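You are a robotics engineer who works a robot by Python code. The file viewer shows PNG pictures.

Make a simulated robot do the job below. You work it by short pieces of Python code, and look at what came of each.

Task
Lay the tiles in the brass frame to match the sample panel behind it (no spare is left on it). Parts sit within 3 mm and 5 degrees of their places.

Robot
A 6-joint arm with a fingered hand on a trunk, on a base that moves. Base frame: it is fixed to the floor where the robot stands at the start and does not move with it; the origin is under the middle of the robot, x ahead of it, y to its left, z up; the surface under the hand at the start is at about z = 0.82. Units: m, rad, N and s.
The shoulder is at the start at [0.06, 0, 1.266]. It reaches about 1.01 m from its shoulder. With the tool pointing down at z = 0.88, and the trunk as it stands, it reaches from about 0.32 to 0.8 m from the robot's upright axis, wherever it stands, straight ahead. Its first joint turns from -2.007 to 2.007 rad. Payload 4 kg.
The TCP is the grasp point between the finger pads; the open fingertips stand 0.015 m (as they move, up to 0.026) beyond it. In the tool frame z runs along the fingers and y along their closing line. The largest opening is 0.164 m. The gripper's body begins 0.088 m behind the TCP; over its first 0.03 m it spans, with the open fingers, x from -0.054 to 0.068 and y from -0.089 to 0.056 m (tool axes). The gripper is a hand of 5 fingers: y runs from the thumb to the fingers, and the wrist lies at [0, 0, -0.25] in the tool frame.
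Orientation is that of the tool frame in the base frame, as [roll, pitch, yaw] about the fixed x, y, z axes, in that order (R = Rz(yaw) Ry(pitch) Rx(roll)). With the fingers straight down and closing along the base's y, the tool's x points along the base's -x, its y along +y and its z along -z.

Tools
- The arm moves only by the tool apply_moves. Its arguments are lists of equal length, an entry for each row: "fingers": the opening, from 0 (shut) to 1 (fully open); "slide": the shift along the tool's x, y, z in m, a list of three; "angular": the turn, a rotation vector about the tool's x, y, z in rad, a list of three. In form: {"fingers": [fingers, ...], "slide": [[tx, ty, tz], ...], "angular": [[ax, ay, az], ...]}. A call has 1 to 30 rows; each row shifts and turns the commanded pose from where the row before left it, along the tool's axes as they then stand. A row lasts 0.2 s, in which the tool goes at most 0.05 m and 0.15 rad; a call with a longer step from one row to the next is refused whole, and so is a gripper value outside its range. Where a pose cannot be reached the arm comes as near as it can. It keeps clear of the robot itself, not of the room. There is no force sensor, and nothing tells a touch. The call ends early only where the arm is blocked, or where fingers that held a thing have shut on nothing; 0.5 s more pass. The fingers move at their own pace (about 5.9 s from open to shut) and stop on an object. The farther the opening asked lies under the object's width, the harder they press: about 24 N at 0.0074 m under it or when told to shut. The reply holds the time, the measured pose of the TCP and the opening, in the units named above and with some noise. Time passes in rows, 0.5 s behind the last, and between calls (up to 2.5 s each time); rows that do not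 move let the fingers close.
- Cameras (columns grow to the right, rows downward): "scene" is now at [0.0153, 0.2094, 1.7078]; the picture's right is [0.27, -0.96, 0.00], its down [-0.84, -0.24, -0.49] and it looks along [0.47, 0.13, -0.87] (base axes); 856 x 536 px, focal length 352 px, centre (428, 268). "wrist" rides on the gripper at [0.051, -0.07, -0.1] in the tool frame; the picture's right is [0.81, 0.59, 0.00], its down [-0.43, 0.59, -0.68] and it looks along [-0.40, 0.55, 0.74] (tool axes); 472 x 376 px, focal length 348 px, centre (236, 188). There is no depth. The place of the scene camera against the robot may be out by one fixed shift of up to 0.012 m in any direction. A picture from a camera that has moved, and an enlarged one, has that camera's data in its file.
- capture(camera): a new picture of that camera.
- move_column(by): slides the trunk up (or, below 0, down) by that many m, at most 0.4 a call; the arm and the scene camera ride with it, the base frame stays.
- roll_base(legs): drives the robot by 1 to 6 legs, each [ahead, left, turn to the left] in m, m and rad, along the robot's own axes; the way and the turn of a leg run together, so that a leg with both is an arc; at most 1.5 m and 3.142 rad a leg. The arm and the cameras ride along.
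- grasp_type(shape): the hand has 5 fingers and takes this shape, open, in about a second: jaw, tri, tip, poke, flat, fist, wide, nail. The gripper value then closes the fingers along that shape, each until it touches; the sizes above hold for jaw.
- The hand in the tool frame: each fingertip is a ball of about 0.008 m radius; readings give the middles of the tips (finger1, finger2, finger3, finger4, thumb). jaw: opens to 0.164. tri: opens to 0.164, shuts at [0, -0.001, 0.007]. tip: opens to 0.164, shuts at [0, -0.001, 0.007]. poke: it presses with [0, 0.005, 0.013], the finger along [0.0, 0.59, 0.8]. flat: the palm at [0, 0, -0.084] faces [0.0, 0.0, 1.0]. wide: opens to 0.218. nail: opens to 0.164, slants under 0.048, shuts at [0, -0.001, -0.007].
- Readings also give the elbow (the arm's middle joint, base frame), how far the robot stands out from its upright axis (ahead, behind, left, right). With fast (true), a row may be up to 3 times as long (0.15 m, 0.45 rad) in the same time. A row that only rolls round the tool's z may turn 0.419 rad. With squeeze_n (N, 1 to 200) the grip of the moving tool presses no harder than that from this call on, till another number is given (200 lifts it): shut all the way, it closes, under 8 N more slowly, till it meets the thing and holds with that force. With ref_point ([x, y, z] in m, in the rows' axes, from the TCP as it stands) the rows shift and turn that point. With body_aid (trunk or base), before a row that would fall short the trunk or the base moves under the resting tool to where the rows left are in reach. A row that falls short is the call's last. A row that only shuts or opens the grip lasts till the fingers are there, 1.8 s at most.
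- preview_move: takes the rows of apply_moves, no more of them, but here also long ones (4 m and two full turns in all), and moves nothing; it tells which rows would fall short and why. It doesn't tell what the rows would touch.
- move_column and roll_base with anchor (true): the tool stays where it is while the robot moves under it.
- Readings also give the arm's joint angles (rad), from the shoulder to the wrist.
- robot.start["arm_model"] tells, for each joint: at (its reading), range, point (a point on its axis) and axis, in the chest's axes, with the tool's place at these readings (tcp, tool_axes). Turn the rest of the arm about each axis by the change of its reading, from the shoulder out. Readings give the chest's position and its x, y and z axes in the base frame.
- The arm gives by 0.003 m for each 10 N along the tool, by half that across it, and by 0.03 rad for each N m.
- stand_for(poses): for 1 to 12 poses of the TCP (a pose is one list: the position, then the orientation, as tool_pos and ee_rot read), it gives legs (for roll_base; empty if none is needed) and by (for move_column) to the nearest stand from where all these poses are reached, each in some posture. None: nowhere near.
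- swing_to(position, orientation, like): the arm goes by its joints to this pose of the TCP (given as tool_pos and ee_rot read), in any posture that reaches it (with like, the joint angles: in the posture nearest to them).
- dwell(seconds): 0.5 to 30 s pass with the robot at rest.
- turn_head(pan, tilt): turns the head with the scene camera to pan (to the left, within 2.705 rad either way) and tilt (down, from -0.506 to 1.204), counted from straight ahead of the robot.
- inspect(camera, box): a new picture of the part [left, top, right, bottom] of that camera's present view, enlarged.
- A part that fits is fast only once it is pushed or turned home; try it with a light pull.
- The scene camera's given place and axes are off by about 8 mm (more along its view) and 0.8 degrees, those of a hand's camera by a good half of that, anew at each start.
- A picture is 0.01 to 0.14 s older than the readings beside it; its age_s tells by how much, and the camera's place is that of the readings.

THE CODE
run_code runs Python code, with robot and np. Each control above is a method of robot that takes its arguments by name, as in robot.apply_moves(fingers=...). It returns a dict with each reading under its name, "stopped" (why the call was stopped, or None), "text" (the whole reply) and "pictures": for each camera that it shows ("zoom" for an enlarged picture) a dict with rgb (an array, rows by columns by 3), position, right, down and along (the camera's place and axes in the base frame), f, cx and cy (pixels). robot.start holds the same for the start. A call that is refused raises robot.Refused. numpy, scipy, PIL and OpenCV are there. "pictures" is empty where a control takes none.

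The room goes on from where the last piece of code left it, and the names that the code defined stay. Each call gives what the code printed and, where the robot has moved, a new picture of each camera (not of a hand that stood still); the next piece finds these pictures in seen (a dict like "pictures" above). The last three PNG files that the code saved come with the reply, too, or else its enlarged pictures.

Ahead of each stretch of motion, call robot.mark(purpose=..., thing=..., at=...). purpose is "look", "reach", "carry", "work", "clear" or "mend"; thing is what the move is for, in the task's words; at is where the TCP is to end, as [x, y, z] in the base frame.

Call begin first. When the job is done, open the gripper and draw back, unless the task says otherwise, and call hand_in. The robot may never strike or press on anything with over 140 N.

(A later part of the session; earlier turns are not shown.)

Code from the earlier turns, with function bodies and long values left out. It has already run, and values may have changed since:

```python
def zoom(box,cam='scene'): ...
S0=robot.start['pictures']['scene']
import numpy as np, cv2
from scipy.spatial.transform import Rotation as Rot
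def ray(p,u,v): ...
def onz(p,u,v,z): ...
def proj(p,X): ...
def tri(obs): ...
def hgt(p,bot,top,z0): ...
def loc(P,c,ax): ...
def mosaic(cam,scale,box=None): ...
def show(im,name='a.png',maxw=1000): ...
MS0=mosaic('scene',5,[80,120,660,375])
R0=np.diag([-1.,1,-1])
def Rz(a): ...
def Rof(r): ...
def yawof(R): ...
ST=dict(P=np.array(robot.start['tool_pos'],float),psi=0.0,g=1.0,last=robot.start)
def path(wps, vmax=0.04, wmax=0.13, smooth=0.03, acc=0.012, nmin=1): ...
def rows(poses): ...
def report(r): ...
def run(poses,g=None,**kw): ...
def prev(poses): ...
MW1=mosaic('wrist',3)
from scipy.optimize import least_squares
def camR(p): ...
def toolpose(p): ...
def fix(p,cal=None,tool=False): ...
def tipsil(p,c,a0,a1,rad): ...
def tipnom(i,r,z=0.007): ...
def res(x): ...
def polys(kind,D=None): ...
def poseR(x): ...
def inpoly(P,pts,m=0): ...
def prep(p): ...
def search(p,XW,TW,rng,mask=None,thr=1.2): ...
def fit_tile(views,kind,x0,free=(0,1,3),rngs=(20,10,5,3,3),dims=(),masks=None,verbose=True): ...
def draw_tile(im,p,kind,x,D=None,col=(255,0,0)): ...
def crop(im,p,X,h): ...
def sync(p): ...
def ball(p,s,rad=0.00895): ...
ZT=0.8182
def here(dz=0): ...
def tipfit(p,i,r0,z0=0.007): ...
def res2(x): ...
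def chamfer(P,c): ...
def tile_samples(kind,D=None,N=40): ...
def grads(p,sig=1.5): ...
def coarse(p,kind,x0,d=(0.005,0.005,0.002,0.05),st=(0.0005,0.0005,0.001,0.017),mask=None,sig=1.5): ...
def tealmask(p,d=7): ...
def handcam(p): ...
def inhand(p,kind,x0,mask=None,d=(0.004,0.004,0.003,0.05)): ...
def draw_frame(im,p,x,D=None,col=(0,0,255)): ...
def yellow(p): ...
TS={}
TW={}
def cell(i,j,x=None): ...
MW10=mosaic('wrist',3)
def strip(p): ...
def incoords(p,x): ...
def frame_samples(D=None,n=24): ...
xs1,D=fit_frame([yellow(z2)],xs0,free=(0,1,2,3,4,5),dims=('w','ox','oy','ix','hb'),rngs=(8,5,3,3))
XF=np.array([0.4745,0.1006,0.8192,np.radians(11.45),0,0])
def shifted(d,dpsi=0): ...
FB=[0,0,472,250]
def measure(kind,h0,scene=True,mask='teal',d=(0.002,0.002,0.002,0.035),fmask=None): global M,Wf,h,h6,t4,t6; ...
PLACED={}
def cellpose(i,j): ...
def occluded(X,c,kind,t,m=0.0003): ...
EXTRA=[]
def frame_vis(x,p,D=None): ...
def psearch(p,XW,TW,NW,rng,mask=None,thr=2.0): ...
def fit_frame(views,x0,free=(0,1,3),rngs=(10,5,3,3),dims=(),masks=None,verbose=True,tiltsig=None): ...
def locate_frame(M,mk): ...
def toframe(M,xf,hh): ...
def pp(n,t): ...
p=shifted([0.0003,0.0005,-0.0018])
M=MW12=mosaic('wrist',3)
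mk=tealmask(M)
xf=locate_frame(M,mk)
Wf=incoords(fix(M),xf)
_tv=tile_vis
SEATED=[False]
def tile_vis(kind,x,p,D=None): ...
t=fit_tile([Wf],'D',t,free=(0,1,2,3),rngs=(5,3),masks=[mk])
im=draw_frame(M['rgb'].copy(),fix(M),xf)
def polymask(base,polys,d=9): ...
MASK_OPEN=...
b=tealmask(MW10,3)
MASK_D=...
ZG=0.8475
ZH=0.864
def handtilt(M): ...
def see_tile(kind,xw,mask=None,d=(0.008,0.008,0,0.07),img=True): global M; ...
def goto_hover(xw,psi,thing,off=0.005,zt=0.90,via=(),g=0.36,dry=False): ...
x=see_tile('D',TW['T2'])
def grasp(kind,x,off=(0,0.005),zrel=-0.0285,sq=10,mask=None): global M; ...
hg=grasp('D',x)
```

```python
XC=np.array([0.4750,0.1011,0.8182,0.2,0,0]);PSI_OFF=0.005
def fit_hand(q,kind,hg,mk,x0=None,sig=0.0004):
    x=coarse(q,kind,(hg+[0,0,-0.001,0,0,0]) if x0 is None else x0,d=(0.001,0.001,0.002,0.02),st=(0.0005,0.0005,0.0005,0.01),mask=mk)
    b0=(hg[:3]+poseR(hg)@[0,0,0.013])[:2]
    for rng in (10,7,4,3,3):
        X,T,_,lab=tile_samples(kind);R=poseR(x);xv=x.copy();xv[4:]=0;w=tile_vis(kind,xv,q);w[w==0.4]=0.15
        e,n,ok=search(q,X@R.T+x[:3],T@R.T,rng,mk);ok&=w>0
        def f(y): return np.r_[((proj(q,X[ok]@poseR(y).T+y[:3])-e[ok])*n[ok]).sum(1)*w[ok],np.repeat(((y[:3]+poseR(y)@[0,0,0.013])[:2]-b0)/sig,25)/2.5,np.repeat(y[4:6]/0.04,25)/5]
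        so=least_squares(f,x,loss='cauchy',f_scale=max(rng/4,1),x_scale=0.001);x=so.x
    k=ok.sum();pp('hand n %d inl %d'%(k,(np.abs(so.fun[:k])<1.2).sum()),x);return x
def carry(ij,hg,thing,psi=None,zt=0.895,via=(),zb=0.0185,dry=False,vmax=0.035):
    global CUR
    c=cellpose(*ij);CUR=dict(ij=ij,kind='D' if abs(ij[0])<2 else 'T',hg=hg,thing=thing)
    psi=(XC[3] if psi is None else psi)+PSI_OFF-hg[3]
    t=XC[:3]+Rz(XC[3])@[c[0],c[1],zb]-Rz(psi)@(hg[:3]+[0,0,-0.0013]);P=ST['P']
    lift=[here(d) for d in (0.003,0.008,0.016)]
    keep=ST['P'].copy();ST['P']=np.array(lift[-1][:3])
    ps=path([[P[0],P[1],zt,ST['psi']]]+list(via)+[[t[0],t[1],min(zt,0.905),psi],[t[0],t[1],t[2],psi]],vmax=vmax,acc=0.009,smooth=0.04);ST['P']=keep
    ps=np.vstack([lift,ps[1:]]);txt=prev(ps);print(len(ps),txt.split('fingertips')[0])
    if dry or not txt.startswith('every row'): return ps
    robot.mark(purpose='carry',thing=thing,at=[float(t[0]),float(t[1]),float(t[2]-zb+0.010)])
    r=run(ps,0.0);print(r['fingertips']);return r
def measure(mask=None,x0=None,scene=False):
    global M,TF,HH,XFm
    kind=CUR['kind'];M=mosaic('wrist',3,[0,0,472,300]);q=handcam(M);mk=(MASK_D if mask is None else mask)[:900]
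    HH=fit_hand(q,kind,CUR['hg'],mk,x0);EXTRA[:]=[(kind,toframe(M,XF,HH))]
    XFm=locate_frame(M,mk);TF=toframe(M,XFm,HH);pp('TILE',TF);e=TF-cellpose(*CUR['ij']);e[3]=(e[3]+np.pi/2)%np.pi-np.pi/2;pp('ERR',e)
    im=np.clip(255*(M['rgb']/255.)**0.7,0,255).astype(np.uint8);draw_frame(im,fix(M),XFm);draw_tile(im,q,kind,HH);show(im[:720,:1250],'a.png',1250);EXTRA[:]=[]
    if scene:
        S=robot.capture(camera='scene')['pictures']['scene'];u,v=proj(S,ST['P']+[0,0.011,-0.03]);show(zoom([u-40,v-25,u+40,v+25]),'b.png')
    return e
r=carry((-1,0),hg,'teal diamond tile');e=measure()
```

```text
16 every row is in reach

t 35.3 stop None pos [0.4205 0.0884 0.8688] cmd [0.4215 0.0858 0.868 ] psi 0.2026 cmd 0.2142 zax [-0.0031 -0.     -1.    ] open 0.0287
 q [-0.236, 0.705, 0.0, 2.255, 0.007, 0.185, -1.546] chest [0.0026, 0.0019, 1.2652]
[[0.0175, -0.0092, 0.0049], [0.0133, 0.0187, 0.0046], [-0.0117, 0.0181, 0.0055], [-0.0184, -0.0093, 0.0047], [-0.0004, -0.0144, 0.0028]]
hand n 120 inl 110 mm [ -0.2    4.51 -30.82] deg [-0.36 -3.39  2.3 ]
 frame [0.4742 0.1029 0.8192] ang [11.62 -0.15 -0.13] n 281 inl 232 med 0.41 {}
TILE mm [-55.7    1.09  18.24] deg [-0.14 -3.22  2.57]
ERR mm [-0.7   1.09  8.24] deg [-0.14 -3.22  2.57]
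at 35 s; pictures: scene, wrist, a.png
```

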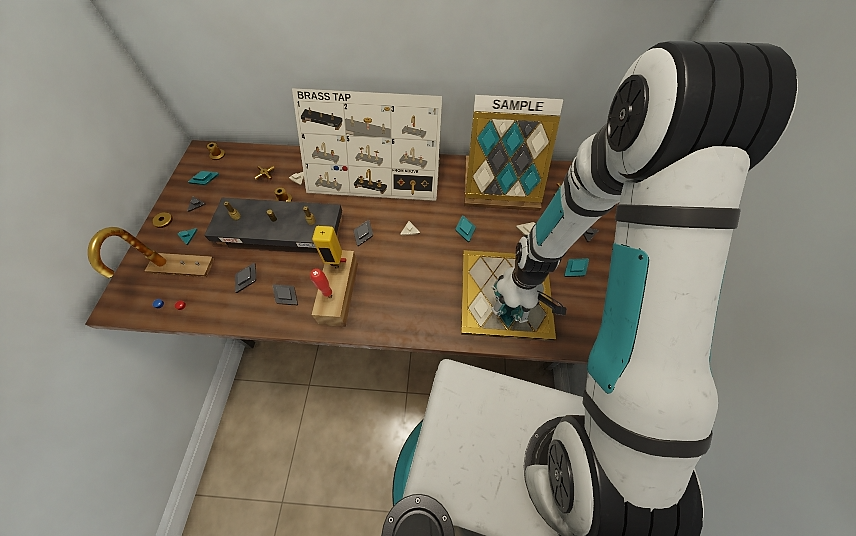

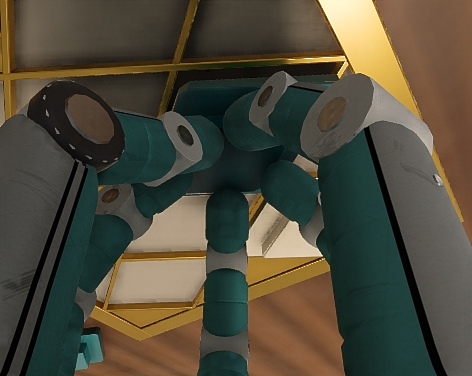

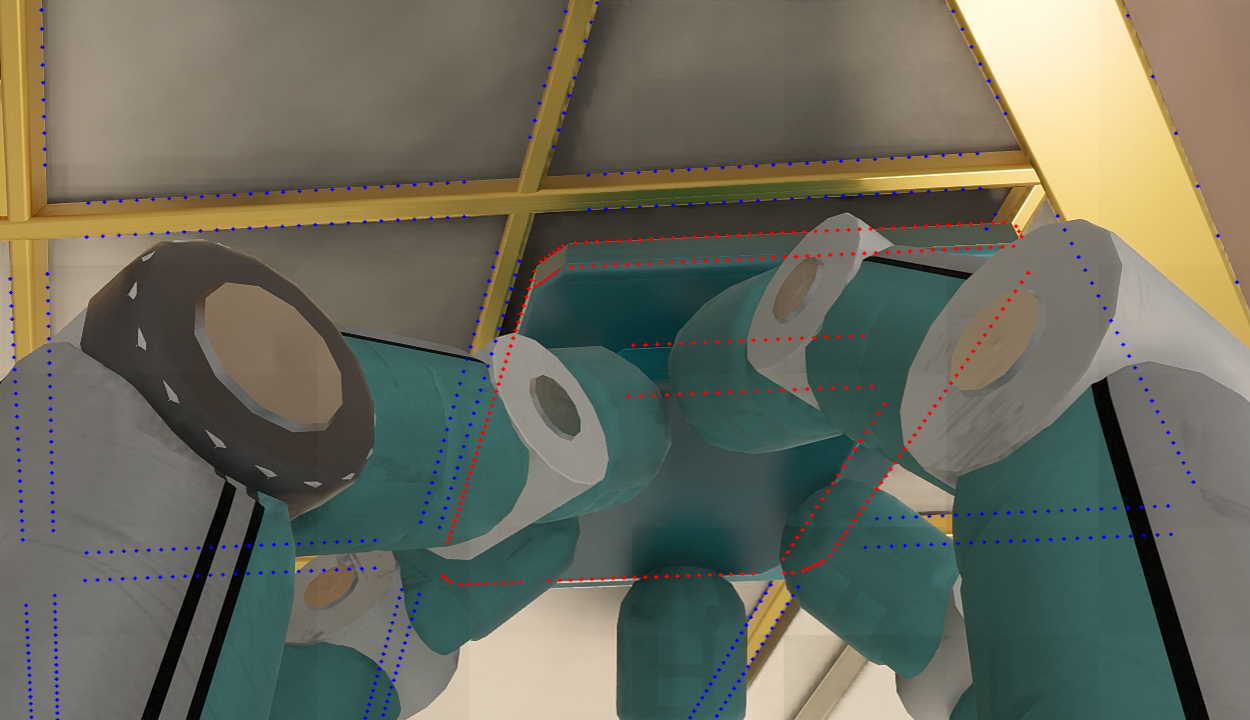

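```python
def outer_search(p,XW,TW,NW,rng,mask,thr=3.0):
    im=prep(p);uv=proj(p,XW);t=proj(p,XW+TW*0.001)-uv;t/=np.linalg.norm(t,axis=1)[:,None];n=np.c_[t[:,1],-t[:,0]]
    n*=np.sign(((proj(p,XW+NW*0.001)-uv)*n).sum(1))[:,None]
    ss=np.arange(-rng-1,rng+1.01,0.25);prof=0
    for k in (-3,-1.5,0,1.5,3):
        G=uv[:,None]+n[:,None]*ss[None,:,None]+t[:,None]*k-0.5
        prof=prof+cv2.remap(im,G[...,0].astype(np.float32),G[...,1].astype(np.float32),cv2.INTER_LINEAR,borderMode=cv2.BORDER_REPLICATE)/5
    g=np.linalg.norm(prof[:,4:]-prof[:,:-4],axis=2);ss=ss[2:-2];d=np.zeros(len(uv));ok=np.zeros(len(uv),bool)
    for k in range(len(uv)):
        pk=np.where((g[k,1:-1]>=g[k,:-2])&(g[k,1:-1]>g[k,2:])&(g[k,1:-1]>max(thr,0.35*g[k].max())))[0]
        if len(pk): d[k]=ss[pk[-1]+1];ok[k]=True
    H,W=mask.shape;e=uv+n*d[:,None]
    for z in (uv,e,uv+n*rng): ok&=mask[np.clip(z[:,1].astype(int),0,H-1),np.clip(z[:,0].astype(int),0,W-1)]==0
    return e,n,ok
def fit_hand(q,kind,hg,mk,x0=None,sig=0.0005):
    x=coarse(q,kind,(hg+[0,0,-0.001,0,0,0]) if x0 is None else x0,d=(0.001,0.001,0.0015,0.02),st=(0.0005,0.0005,0.0005,0.01),mask=mk)
    b0=(hg[:3]+poseR(hg)@[0,0,0.013])[:2]
    for it,rng in enumerate((10,8,6,3,2.5)):
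        X,T,Nn,lab=tile_samples(kind);R=poseR(x);w=tile_vis(kind,hg,q);w[w==0.4]=0.15
        e,n,ok=search(q,X@R.T+x[:3],T@R.T,rng,mk)
        if kind=='D':
            k=lab==10;w[k]=1;e[k],n[k],ok[k]=outer_search(q,X[k]@R.T+x[:3],T[k]@R.T,Nn[k]@R.T,12,mk)
            if it<3: w[lab==30]=0
        ok&=w>0
        def f(y): return np.r_[((proj(q,X[ok]@poseR(y).T+y[:3])-e[ok])*n[ok]).sum(1)*w[ok],np.repeat(((y[:3]+poseR(y)@[0,0,0.013])[:2]-b0)/sig,25)/2.5,np.repeat(y[4:6]/0.03,25)/5]
        so=least_squares(f,x,loss='cauchy',f_scale=max(rng/4,1),x_scale=0.001);x=so.x
    k=ok.sum();pp('hand n %d inl %d'%(k,(np.abs(so.fun[:k])<1.2).sum()),x)
    print('  by edge',{int(l):(int((lab[ok]==l).sum()),round(float(np.median((so.fun[:k]/w[ok])[lab[ok]==l])),1)) for l in np.unique(lab[ok])});return x
e=measure();show(zoom([430,90,590,215]),'b.png')
```

```text
hand n 119 inl 106 mm [  0.19   4.77 -30.65] deg [-0.54 -1.81  0.87]
  by edge {2: (37, 0.1), 3: (8, 0.1), 7: (3, 0.2), 8: (6, -0.8), 10: (12, -0.1), 11: (1, -0.6), 12: (30, -0.2), 18: (6, -0.3), 22: (4, -2.9), 30: (11, -0.3), 31: (1, -0.3)}
 frame [0.4742 0.1029 0.8192] ang [11.62 -0.14 -0.13] n 280 inl 232 med 0.42 {}
TILE mm [-55.3    1.35  18.4 ] deg [-0.32 -1.62  1.14]
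ERR mm [-0.3   1.35  8.4 ] deg [-0.32 -1.62  1.14]
at 35 s; pictures: a.png, b.png
```

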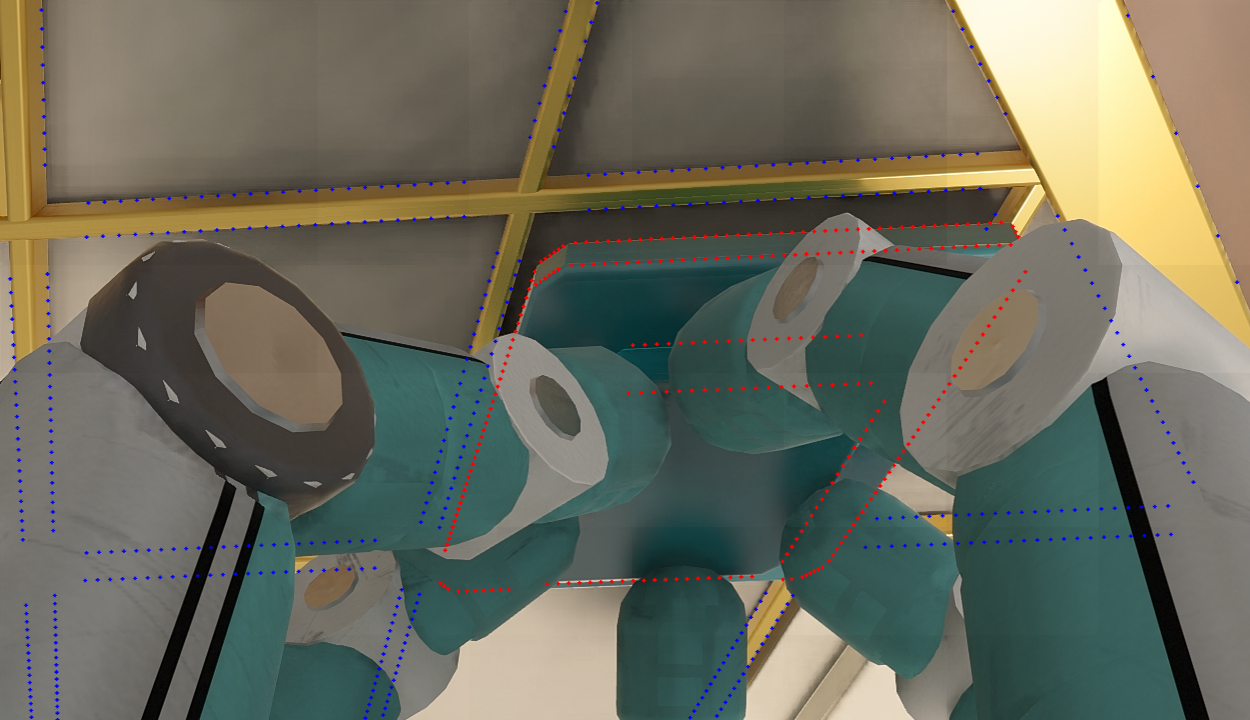

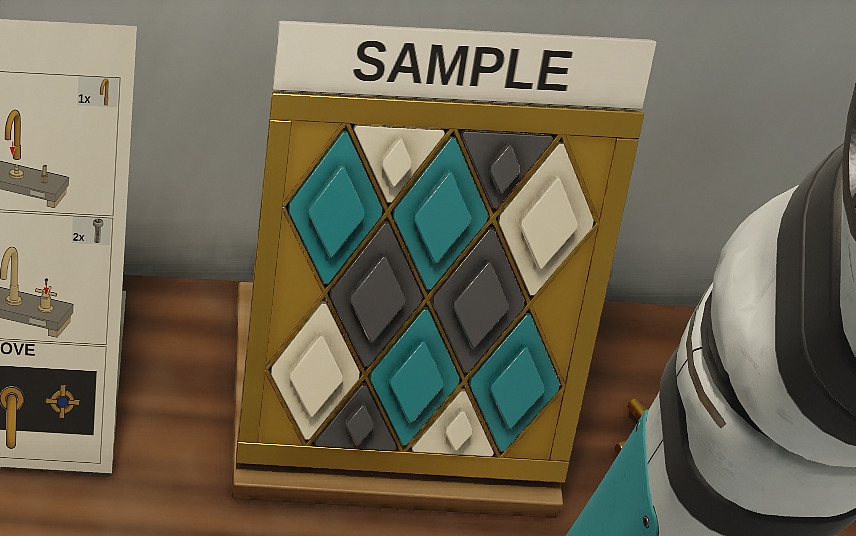

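```python
def lower(e,extra=0.0,mask=None):
    global M,XFm
    d=-e[:3]+[0,0,-extra];ps=[shifted([d[0],d[1],d[2]*s],-e[3]) for s in (0.08,0.25,0.5,0.8,1.0)]
    r=run(ps,0.0);print(r['fingertips']);return check(mask)
def check(mask=None):
    global M,XFm
    kind=CUR['kind'];M=mosaic('wrist',3,[0,0,472,300]);mk=(MASK_D if mask is None else mask)[:900]
    EXTRA[:]=[(kind,cellpose(*CUR['ij']))];XFm=locate_frame(M,mk);t=toframe(M,XFm,HH);e=t-cellpose(*CUR['ij']);e[3]=(e[3]+np.pi/2)%np.pi-np.pi/2;pp('ERR if unmoved in hand',e)
    im=np.clip(255*(M['rgb']/255.)**0.7,0,255).astype(np.uint8);raw=im[160:640,400:1100].copy();draw_frame(im,fix(M),XFm);draw_tile(im,handcam(M),kind,HH);show(np.hstack([im[160:640,400:1100],raw]),'a.png',1400);EXTRA[:]=[]
    return e
e=lower(e)
```

```text
t 36.5 stop None pos [0.4221 0.0857 0.8619] cmd [0.422  0.0845 0.8596] psi 0.2126 cmd 0.2198 zax [-0.004  -0.0003 -1.    ] open 0.0288
 q [-0.232, 0.726, 0.0, 2.243, 0.01, 0.175, -1.562] chest [0.0023, 0.0017, 1.2652]
[[0.0183, -0.0094, 0.0052], [0.0131, 0.0173, 0.0058], [-0.0117, 0.0181, 0.0055], [-0.0163, -0.0089, 0.0045], [-0.0004, -0.0144, 0.0028]]
 frame [0.4754 0.1016 0.8205] ang [11.53 -0.05 -0.14] n 267 inl 200 med 0.30 {}
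ERR if unmoved in hand mm [ 0.1  -0.33  0.95] deg [ 0.14 -1.66  1.13]
at 37 s; pictures: scene, wrist, a.png
```

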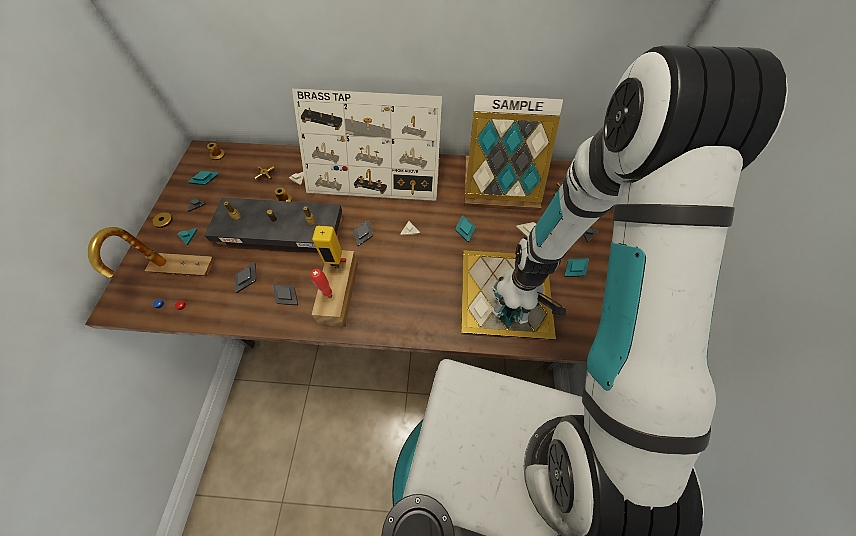

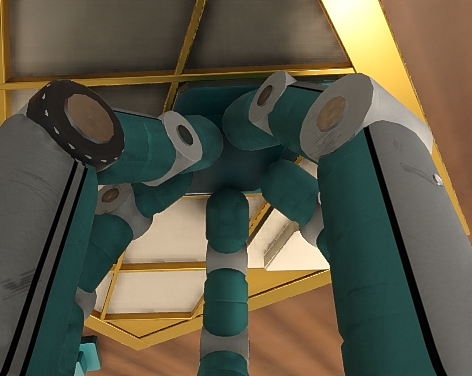

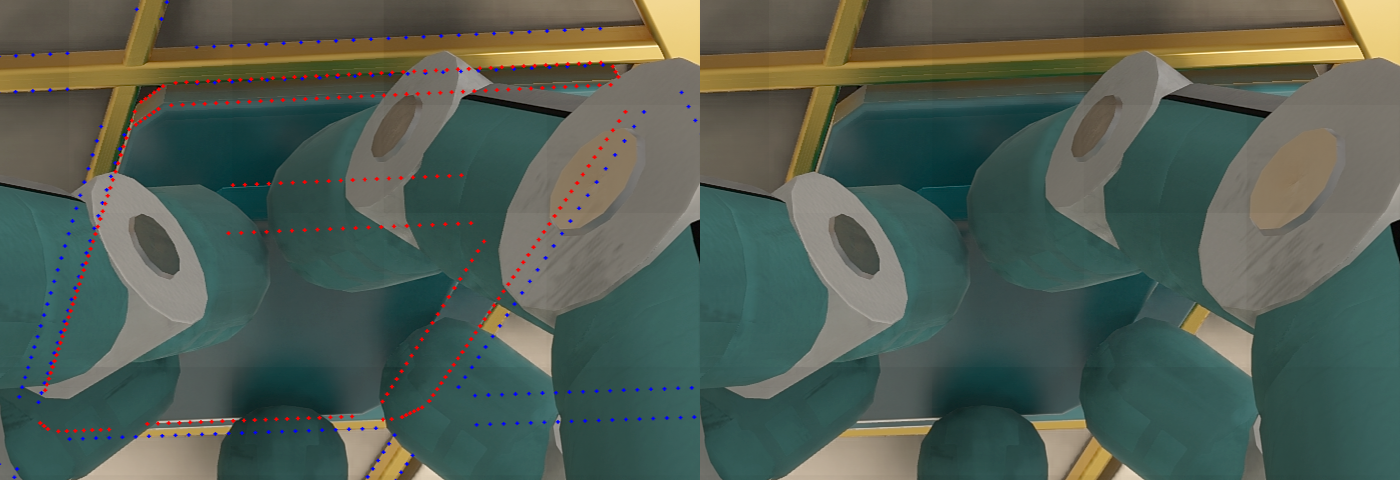

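```python
def release(d=(0,0,-0.0012),g=0.36,mask=None):
    p=shifted(d);r=run([p,p],[0.0,g]);PLACED[CUR['ij']]=CUR['thing'];return verify(mask)
def verify(mask=None):
    global M
    kind=CUR['kind'];M=mosaic('wrist',3,[0,0,472,300]);mk=(MASK_OPEN if mask is None else mask)[:900];xf=locate_frame(M,mk);Wf=incoords(fix(M),xf);SEATED[0]=True
    try:
        t=fit_tile([Wf],kind,cellpose(*CUR['ij']),rngs=(8,5,3),masks=[mk]);t=fit_tile([Wf],kind,t,free=(0,1,2,3),rngs=(5,3),masks=[mk]);t6=fit_tile([Wf],kind,t,free=(0,1,2,3,4,5),rngs=(8,5,3),masks=[mk])
    finally: SEATED[0]=False
    show(np.clip(255*(M['rgb']/255.)**0.7,0,255).astype(np.uint8)[130:680,330:1100],'a.png')
release()
```

```text
t 37.6 stop None pos [0.4219 0.0862 0.8601] cmd [0.422  0.0845 0.8584] psi 0.2126 cmd 0.2198 zax [-0.0038 -0.0014 -1.    ] open 0.0584
 q [-0.232, 0.731, 0.0, 2.241, 0.003, 0.171, -1.557] chest [0.0025, 0.0018, 1.2652]
 frame [0.4749 0.1033 0.8186] ang [11.55 -0.06 -0.07] n 301 inl 222 med 0.49 {}
 fit D [-0.0549 -0.0003  0.01  ] ang [-0.17  0.    0.  ] n 179 inl 164 med 0.31 {}
 fit D [-0.0548 -0.      0.0096] ang [-0.14  0.    0.  ] n 178 inl 155 med 0.24 {}
 fit D [-0.0548 -0.0004  0.0101] ang [0.28 0.1  0.67] n 178 inl 166 med 0.23 {}
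at 38 s; pictures: scene, wrist, a.png
```

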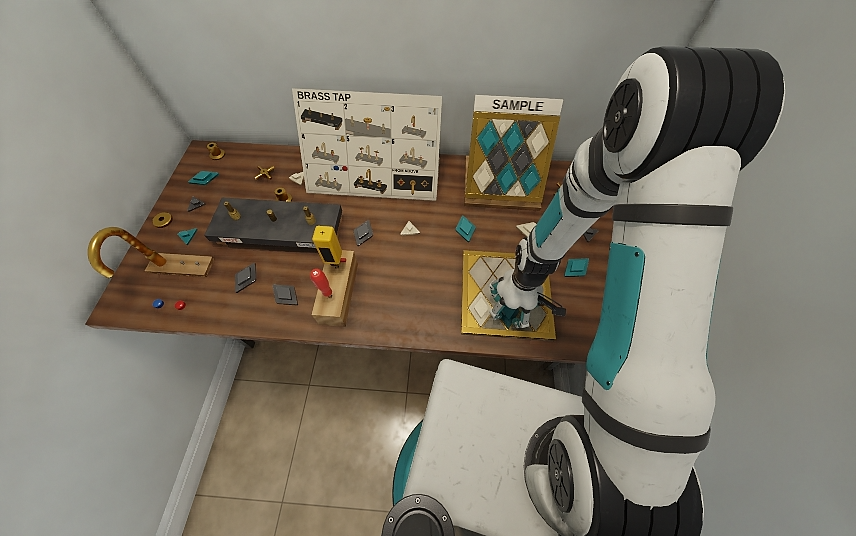

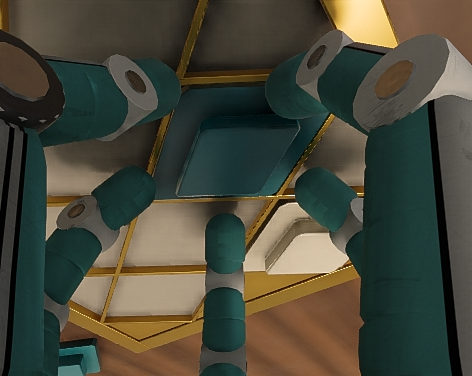

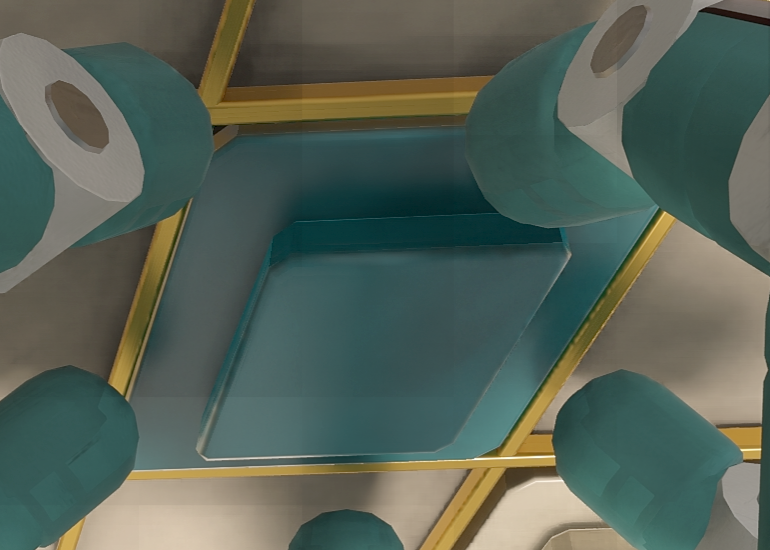

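```python
def sfix(p,c=None):
    c=SC if c is None else c;R=camR(p);C=R@Rot.from_rotvec(c[3:]).as_matrix();q=dict(p);q.update(position=p['position']+R@c[:3],right=C[:,0],down=C[:,1],along=C[:,2]);return q
pairs=[(proj(S0,TS[n][:3]+[0,0,.008]),TW[n][:3]+[0,0,.008]) for n in ('W1','w2','G3','T2')]
XF=np.array([0.4748,0.1020,0.8190,np.radians(11.5),0,0])
for a in (-0.11,0.11):
    for b in (-0.1,0.1): pairs.append((proj(S0,xs1[:3]+poseR(xs1)@[a,b,.012]),XF[:3]+poseR(XF)@[a,b,.012]))
so=least_squares(lambda c:np.r_[np.concatenate([(proj(sfix(S0,c),X)-uv)/0.3 for uv,X in pairs]),c[:3]/0.009,c[3:]/0.012],np.zeros(6),x_scale=0.01);SC=so.x;print(SC,so.fun.round(1))
MS1=mosaic('scene',5,[150,130,480,330]);B=sfix(MS1);B0=sfix(strip(MS0))
def refit(B,k,x0,rots=(0,)):
    best=None
    for d in rots:
        c=coarse(B,k,[x0[0],x0[1],ZT,x0[3]+d],d=(0.012,0.012,0,0.2),st=(0.001,0.001,1,0.03));x=fit_tile([B],k,c,rngs=(6,4,3),verbose=False)
        X,T,_,lab=tile_samples(k);R=poseR(x);w=tile_vis(k,x,B);e,n,ok=search(B,X@R.T+x[:3],T@R.T,3);sc=(w*ok*(np.abs(((proj(B,X@R.T+x[:3])-e)*n).sum(1))<1)).sum()/w.sum()
        if best is None or sc>best[0]: best=(sc,x)
    return best[1],best[0]
TP={};ims=[]
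for n in ('T1','T3','T4','G1','G2','G3','W2','g1','g2','w1','w2','t1'):
    k='D' if n[0].isupper() else 'T';b=B0 if n in('T3','W2','g2') else B
    x0=TW[n].copy() if n=='T4' else np.r_[onz(sfix(S0),*proj(S0,TS[n][:3]),ZT),TS[n][3:]]
    TP[n],sc=refit(b,k,x0,(0,) if k=='D' else (0,2.09,-2.09));al=Rz(-0.2)@TP[n][:3]
    print(n,TP[n][:2],'yaw %.1f'%np.degrees(TP[n][3]),'score %.2f'%sc,'a,l',al[:2],'dist %.3f'%np.linalg.norm(al[:2]));ims.append(crop(draw_tile(b['rgb'].copy(),b,k,TP[n]),b,TP[n][:3],64)[:128,:128])
show(cv2.resize(np.vstack([np.hstack(ims[:6]),np.hstack(ims[6:])]),None,fx=1.6,fy=1.6),'a.png',1300)
def AL(u,v,z,p=B0,s=2): return (Rz(-0.2)@onz(p,u*s,v*s,z))
for n,(u,v,z) in dict(sampleFL=(963,214,ZT),sampleFR=(1152,224,ZT),cardL=(566,181,ZT),tapFR=(655,213,.87),tapNL=(313,288,.87),tapFL=(355,194,.87),blockNR=(664,515,ZT),blockNL=(597,513,ZT),edgeL=(14,511,ZT),edgeR=(1320,608,ZT),farL=(280,50,ZT),sleeve=(344,86,ZT),sleeve2=(510,198,ZT),cross=(462,135,ZT),cross2=(1210,180,ZT),spoutblk=(165,382,ZT),spout=(203,352,.84)).items(): print(n,AL(u,v,z))
show(MS1,'b.png',1650)
```

```text
[ 0.004   0.0053  0.0136  0.004   0.0083 -0.0051] [-0.1  0.3  0.  -0.1  0.2 -0.2  0.3  0.8 -0.4  0.1 -0.1 -0.3  0.  -0.1  0.1 -0.6  0.4  0.6  1.5  0.3  0.7 -0.4]
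T1 [0.6175 1.1291] yaw -49.6 score 0.89 a,l [0.8295 0.9839] dist 1.287
T3 [ 0.6121 -0.0803] yaw -38.7 score 0.77 a,l [ 0.584  -0.2003] dist 0.617
T4 [0.6571 0.2557] yaw 23.8 score 0.81 a,l [0.6948 0.12  ] dist 0.705
G1 [0.3245 0.8077] yaw -1.4 score 0.93 a,l [0.4785 0.7271] dist 0.870
G2 [0.3065 0.6781] yaw 68.8 score 0.83 a,l [0.4351 0.6037] dist 0.744
G3 [0.5565 0.5475] yaw 0.6 score 0.96 a,l [0.6542 0.426 ] dist 0.781
W2 [0.7053 0.06  ] yaw 87.3 score 0.89 a,l [ 0.7032 -0.0814] dist 0.708
g1 [0.5155 1.0879] yaw -72.8 score 0.90 a,l [0.7213 0.9638] dist 1.204
g2 [ 0.746  -0.1032] yaw 61.5 score 0.89 a,l [ 0.7107 -0.2493] dist 0.753
w1 [0.7065 0.834 ] yaw -18.6 score 0.57 a,l [0.8581 0.6771] dist 1.093
w2 [0.6101 0.4186] yaw 21.6 score 0.81 a,l [0.6811 0.2891] dist 0.740
t1 [0.4018 1.0494] yaw 94.6 score 0.94 a,l [0.6023 0.9486] dist 1.124
sampleFL [0.7863 0.1233 0.8182]
sampleFR [ 0.7898 -0.1156  0.8182]
cardL [0.7984 0.6363 0.8182]
tapFR [0.7145 0.4934 0.87  ]
tapNL [0.5769 0.8544 0.87  ]
tapFL [0.7137 0.8564 0.87  ]
blockNR [0.3605 0.4256 0.8182]
blockNL [0.3572 0.4955 0.8182]
edgeL [0.313  1.0954 0.8182]
edgeR [ 0.3146 -0.2424  0.8182]
farL [1.0034 1.0972 0.8182]
sleeve [0.9414 0.9816 0.8182]
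sleeve2 [0.7647 0.7002 0.8182]
cross [0.8656 0.7931 0.8182]
cross2 [ 0.8696 -0.1976  0.8182]
spoutblk [0.4721 1.0112 0.8182]
spout [0.502  0.9666 0.84  ]
at 38 s; pictures: a.png, b.png
```

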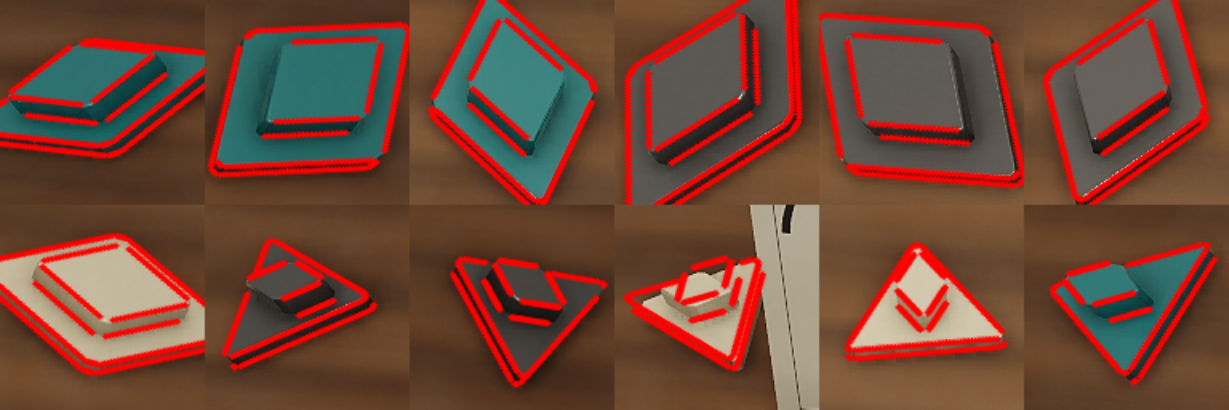

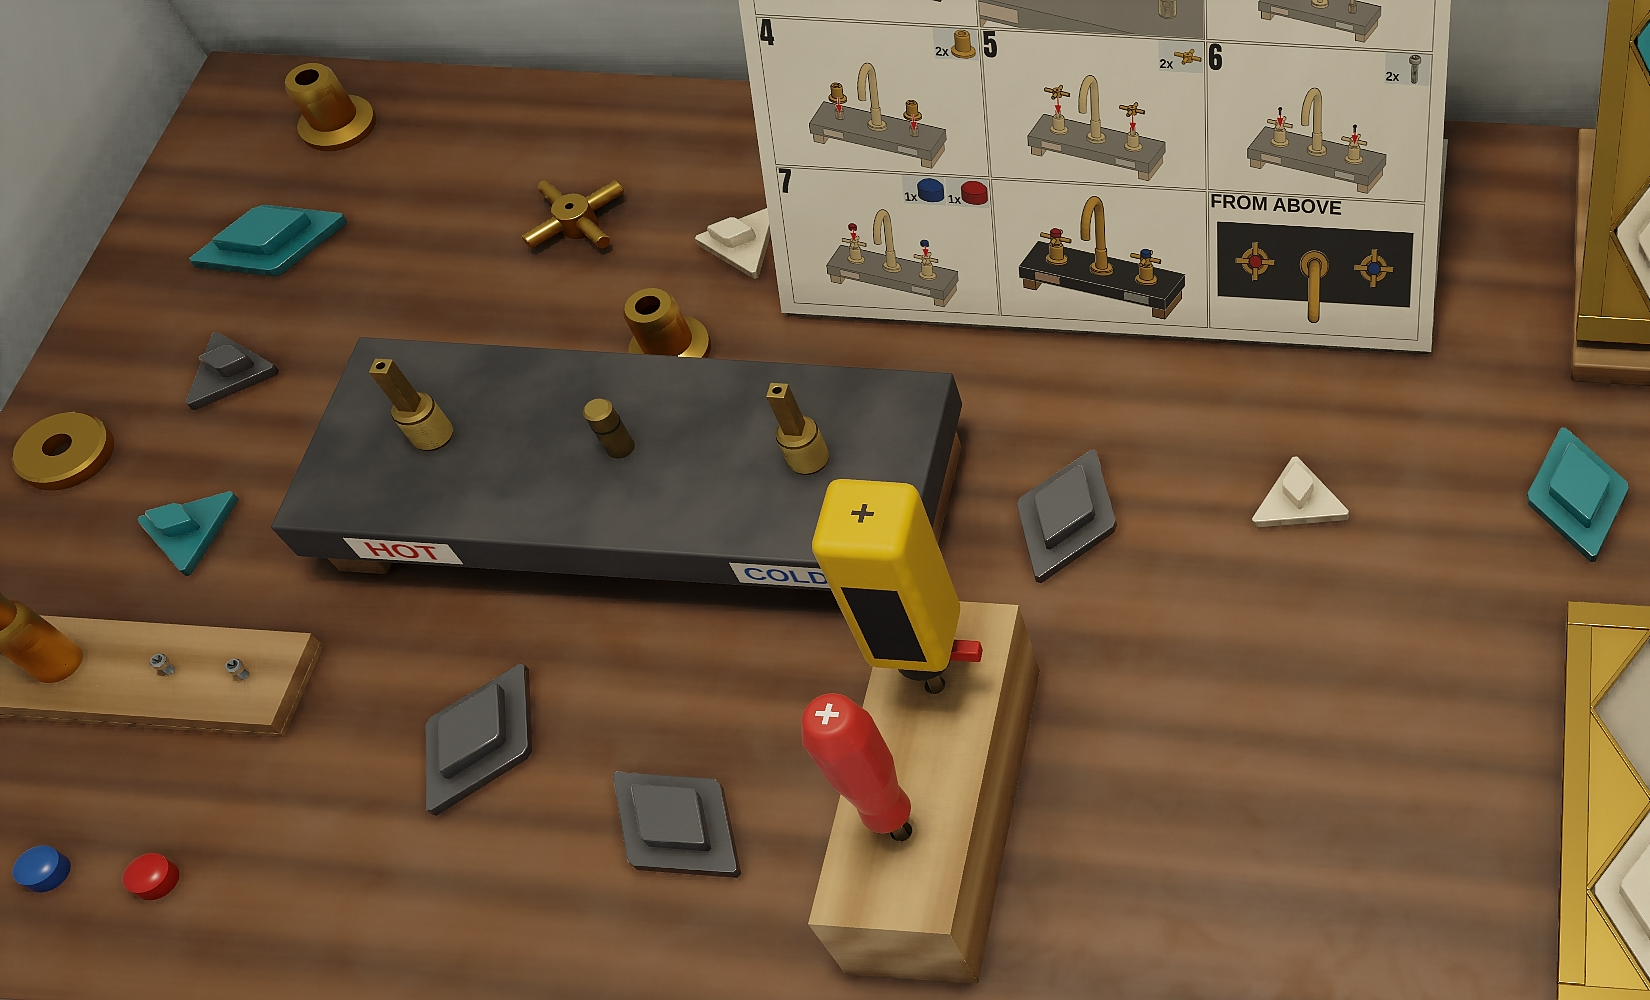

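```python
xw=(TP['T4']+TW['T4'])/2
r=goto_hover(xw,xw[3],'teal diamond tile');x=see_tile('D',xw)
```

```text
12 every row is in reach

t 40.4 stop None pos [0.659  0.2506 0.8639] cmd [0.6612 0.2508 0.864 ] psi 0.4076 cmd 0.4127 zax [ 0.001  -0.0024 -1.    ] open 0.0588
 q [-0.396, 1.138, 0.0, 1.232, -0.003, 0.768, -1.58] chest [0.0021, 0.0022, 1.2665]
 fit D [-0.0004  0.0064 -0.0458] ang [0.38 0.14 0.05] n 226 inl 177 med 0.57 {}
 fit D [-0.0001  0.0066 -0.0464] ang [0.5  0.14 0.05] n 232 inl 208 med 0.22 {}
at 40 s; pictures: scene, wrist, a.png
```

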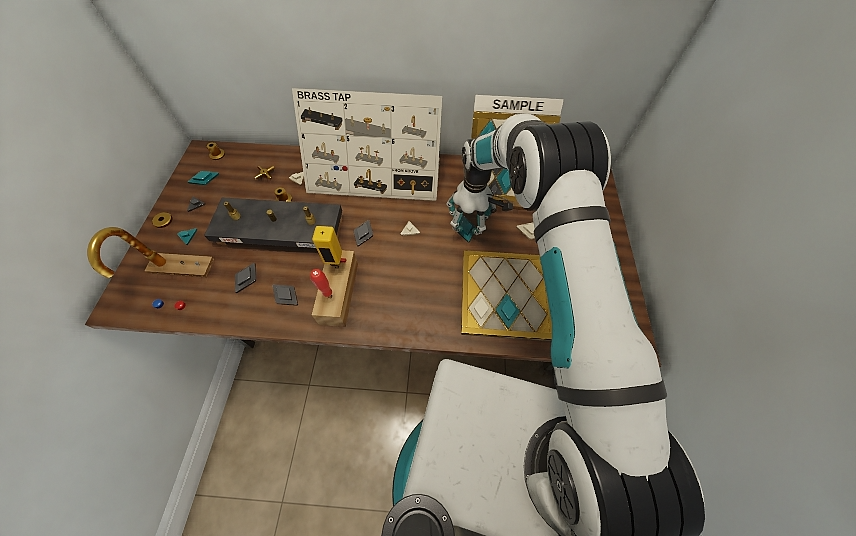

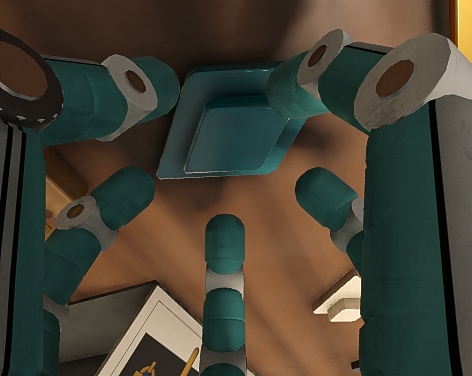

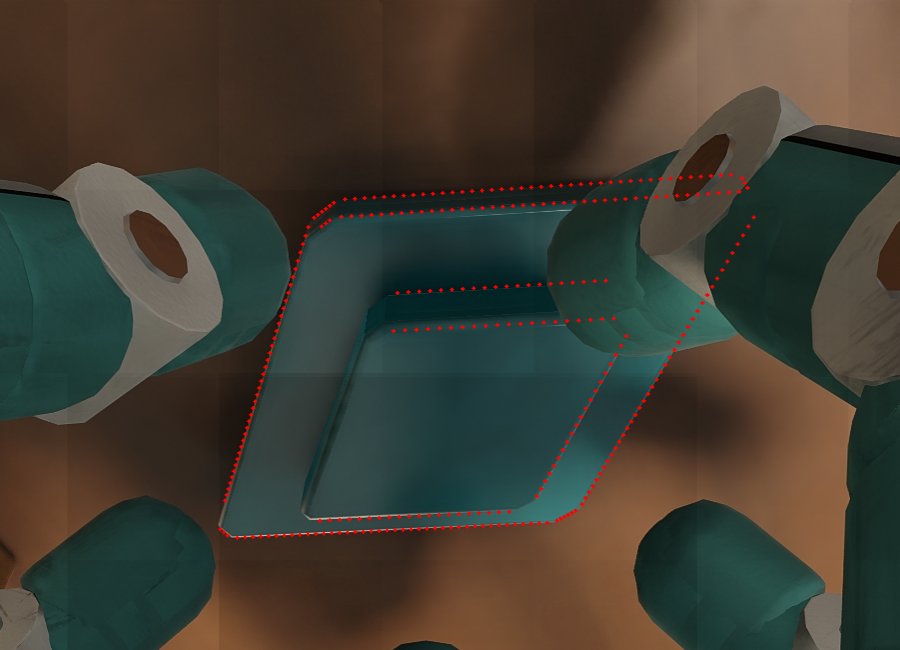

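```python
hg=grasp('D',x)
```

```text
t 43.6 stop None pos [0.6615 0.2539 0.8493] cmd [0.6605 0.2522 0.846 ] psi 0.4166 cmd 0.4214 zax [ 0.0024 -0.0029 -1.    ] open 0.0293
 q [-0.398, 1.18, 0.0, 1.196, -0.003, 0.761, -1.587] chest [0.0016, 0.002, 1.2665]
[[0.0206, -0.0102, 0.0056], [0.0144, 0.0188, 0.0053], [-0.0113, 0.0158, 0.0046], [-0.017, -0.0084, 0.0064], [-0.0006, -0.0159, 0.0032]]
 fit D [-0.0027  0.0047 -0.0305] ang [-0.41  0.    0.  ] n 122 inl 103 med 0.35 {}
 fit D [-0.0027  0.0047 -0.0305] ang [-0.28  0.26  0.22] n 122 inl 103 med 0.31 {}
at 44 s; pictures: scene, wrist, a.png
```

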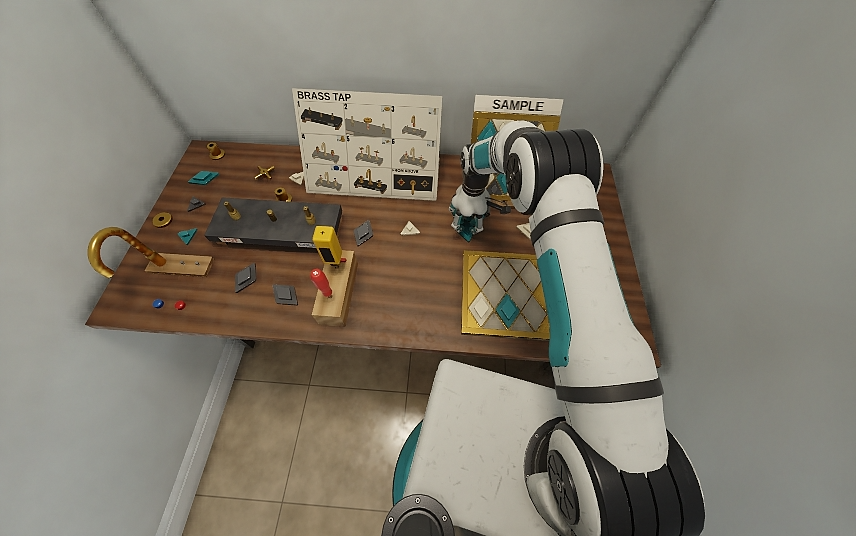

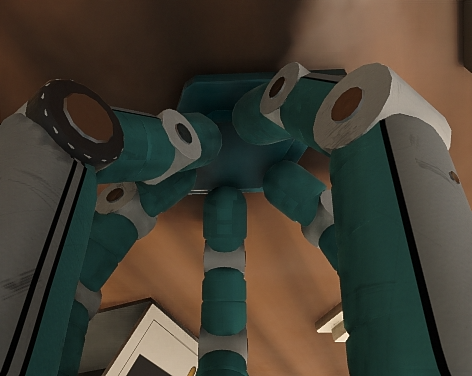

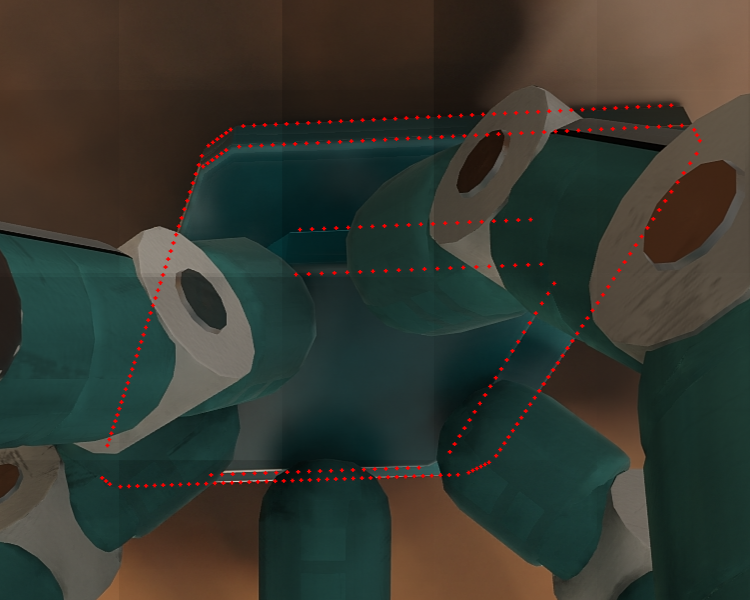

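```python
r=carry((1,0),hg,'teal diamond tile');e=measure()
```

```text
13 every row is in reach

t 46.8 stop None pos [0.5309 0.1072 0.8697] cmd [0.5325 0.108  0.8685] psi 0.2086 cmd 0.2122 zax [ 0.0003 -0.0016 -1.    ] open 0.0275
 q [-0.225, 0.826, 0.0, 1.909, -0.002, 0.407, -1.553] chest [0.0026, 0.0016, 1.2665]
[[0.0206, -0.0106, 0.005], [0.0142, 0.0206, 0.006], [-0.0103, 0.0165, 0.0056], [-0.0133, -0.009, 0.0049], [0.0008, -0.0151, 0.003]]
hand n 121 inl 110 mm [ -2.84   5.34 -31.49] deg [-2.15 -1.38 -0.72]
  by edge {2: (35, 0.0), 3: (10, 0.1), 8: (6, -0.5), 10: (13, -0.2), 11: (1, 1.7), 12: (31, 0.2), 18: (6, -0.1), 22: (2, -3.1), 30: (15, -0.2), 31: (1, 2.2), 32: (1, -1.6)}
 frame [0.4753 0.1019 0.8195] ang [11.5  -0.37 -0.01] n 268 inl 225 med 0.41 {}
TILE mm [54.2  -0.9  19.05] deg [-1.78 -1.16 -0.9 ]
ERR mm [-0.8  -0.9   9.05] deg [-1.78 -1.16 -0.9 ]
at 47 s; pictures: scene, wrist, a.png
```

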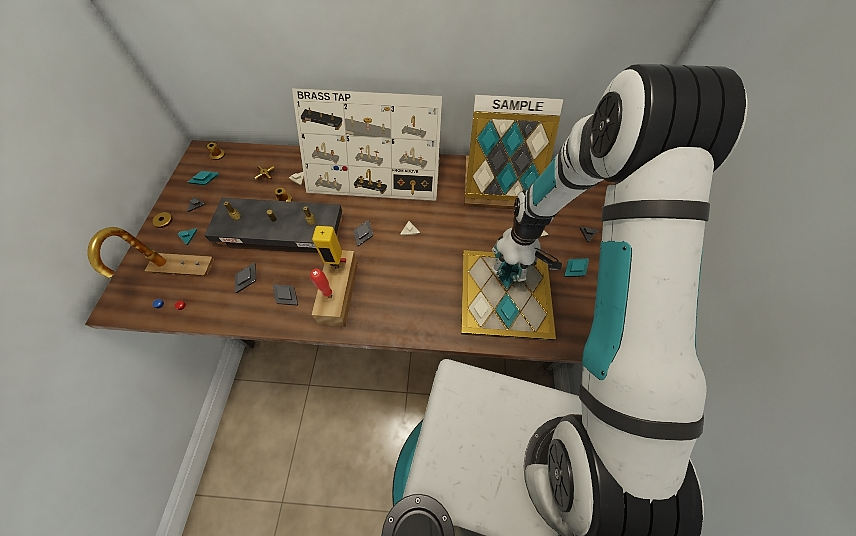

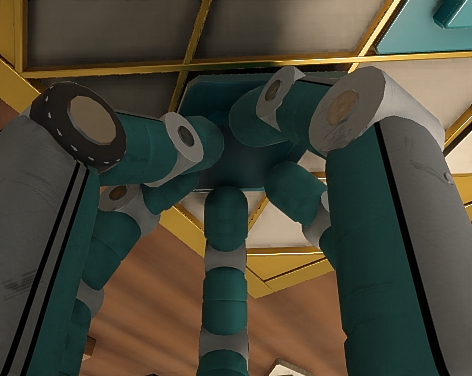

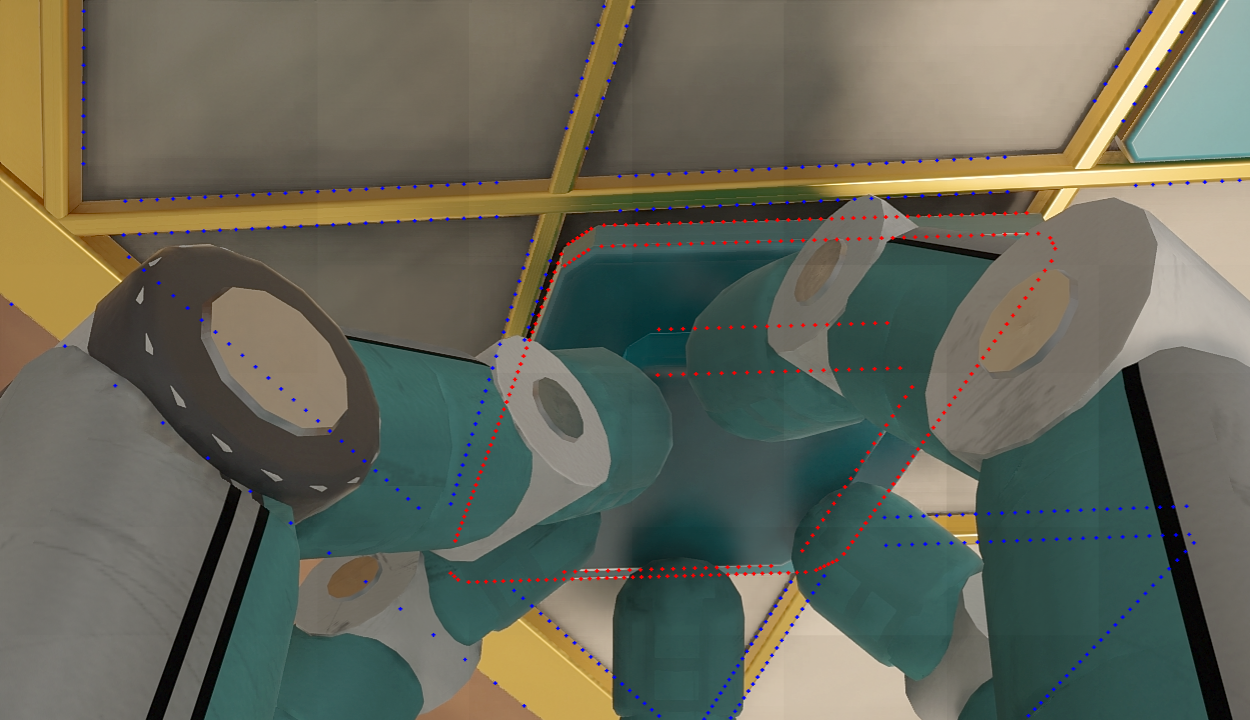

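```python
e[3]=np.radians(-1.6);e[0]-=0.0001;e=lower(e,0.0003)
```

```text
t 48.2 stop None pos [0.5324 0.1095 0.8613] cmd [0.5333 0.1091 0.8592] psi 0.2356 cmd 0.2401 zax [-0.0006 -0.0018 -1.    ] open 0.0275
 q [-0.225, 0.85, 0.0, 1.894, 0.003, 0.398, -1.583] chest [0.0023, 0.0015, 1.2666]
[[0.0206, -0.0106, 0.005], [0.0142, 0.0206, 0.006], [-0.0106, 0.0163, 0.005], [-0.0133, -0.009, 0.0049], [0.0001, -0.0143, 0.0041]]
 frame [0.4745 0.1017 0.8195] ang [11.56 -0.34 -0.02] n 274 inl 224 med 0.36 {}
ERR if unmoved in hand mm [0.87 0.02 0.24] deg [-0.19 -0.97 -0.78]
at 48 s; pictures: scene, wrist, a.png
```

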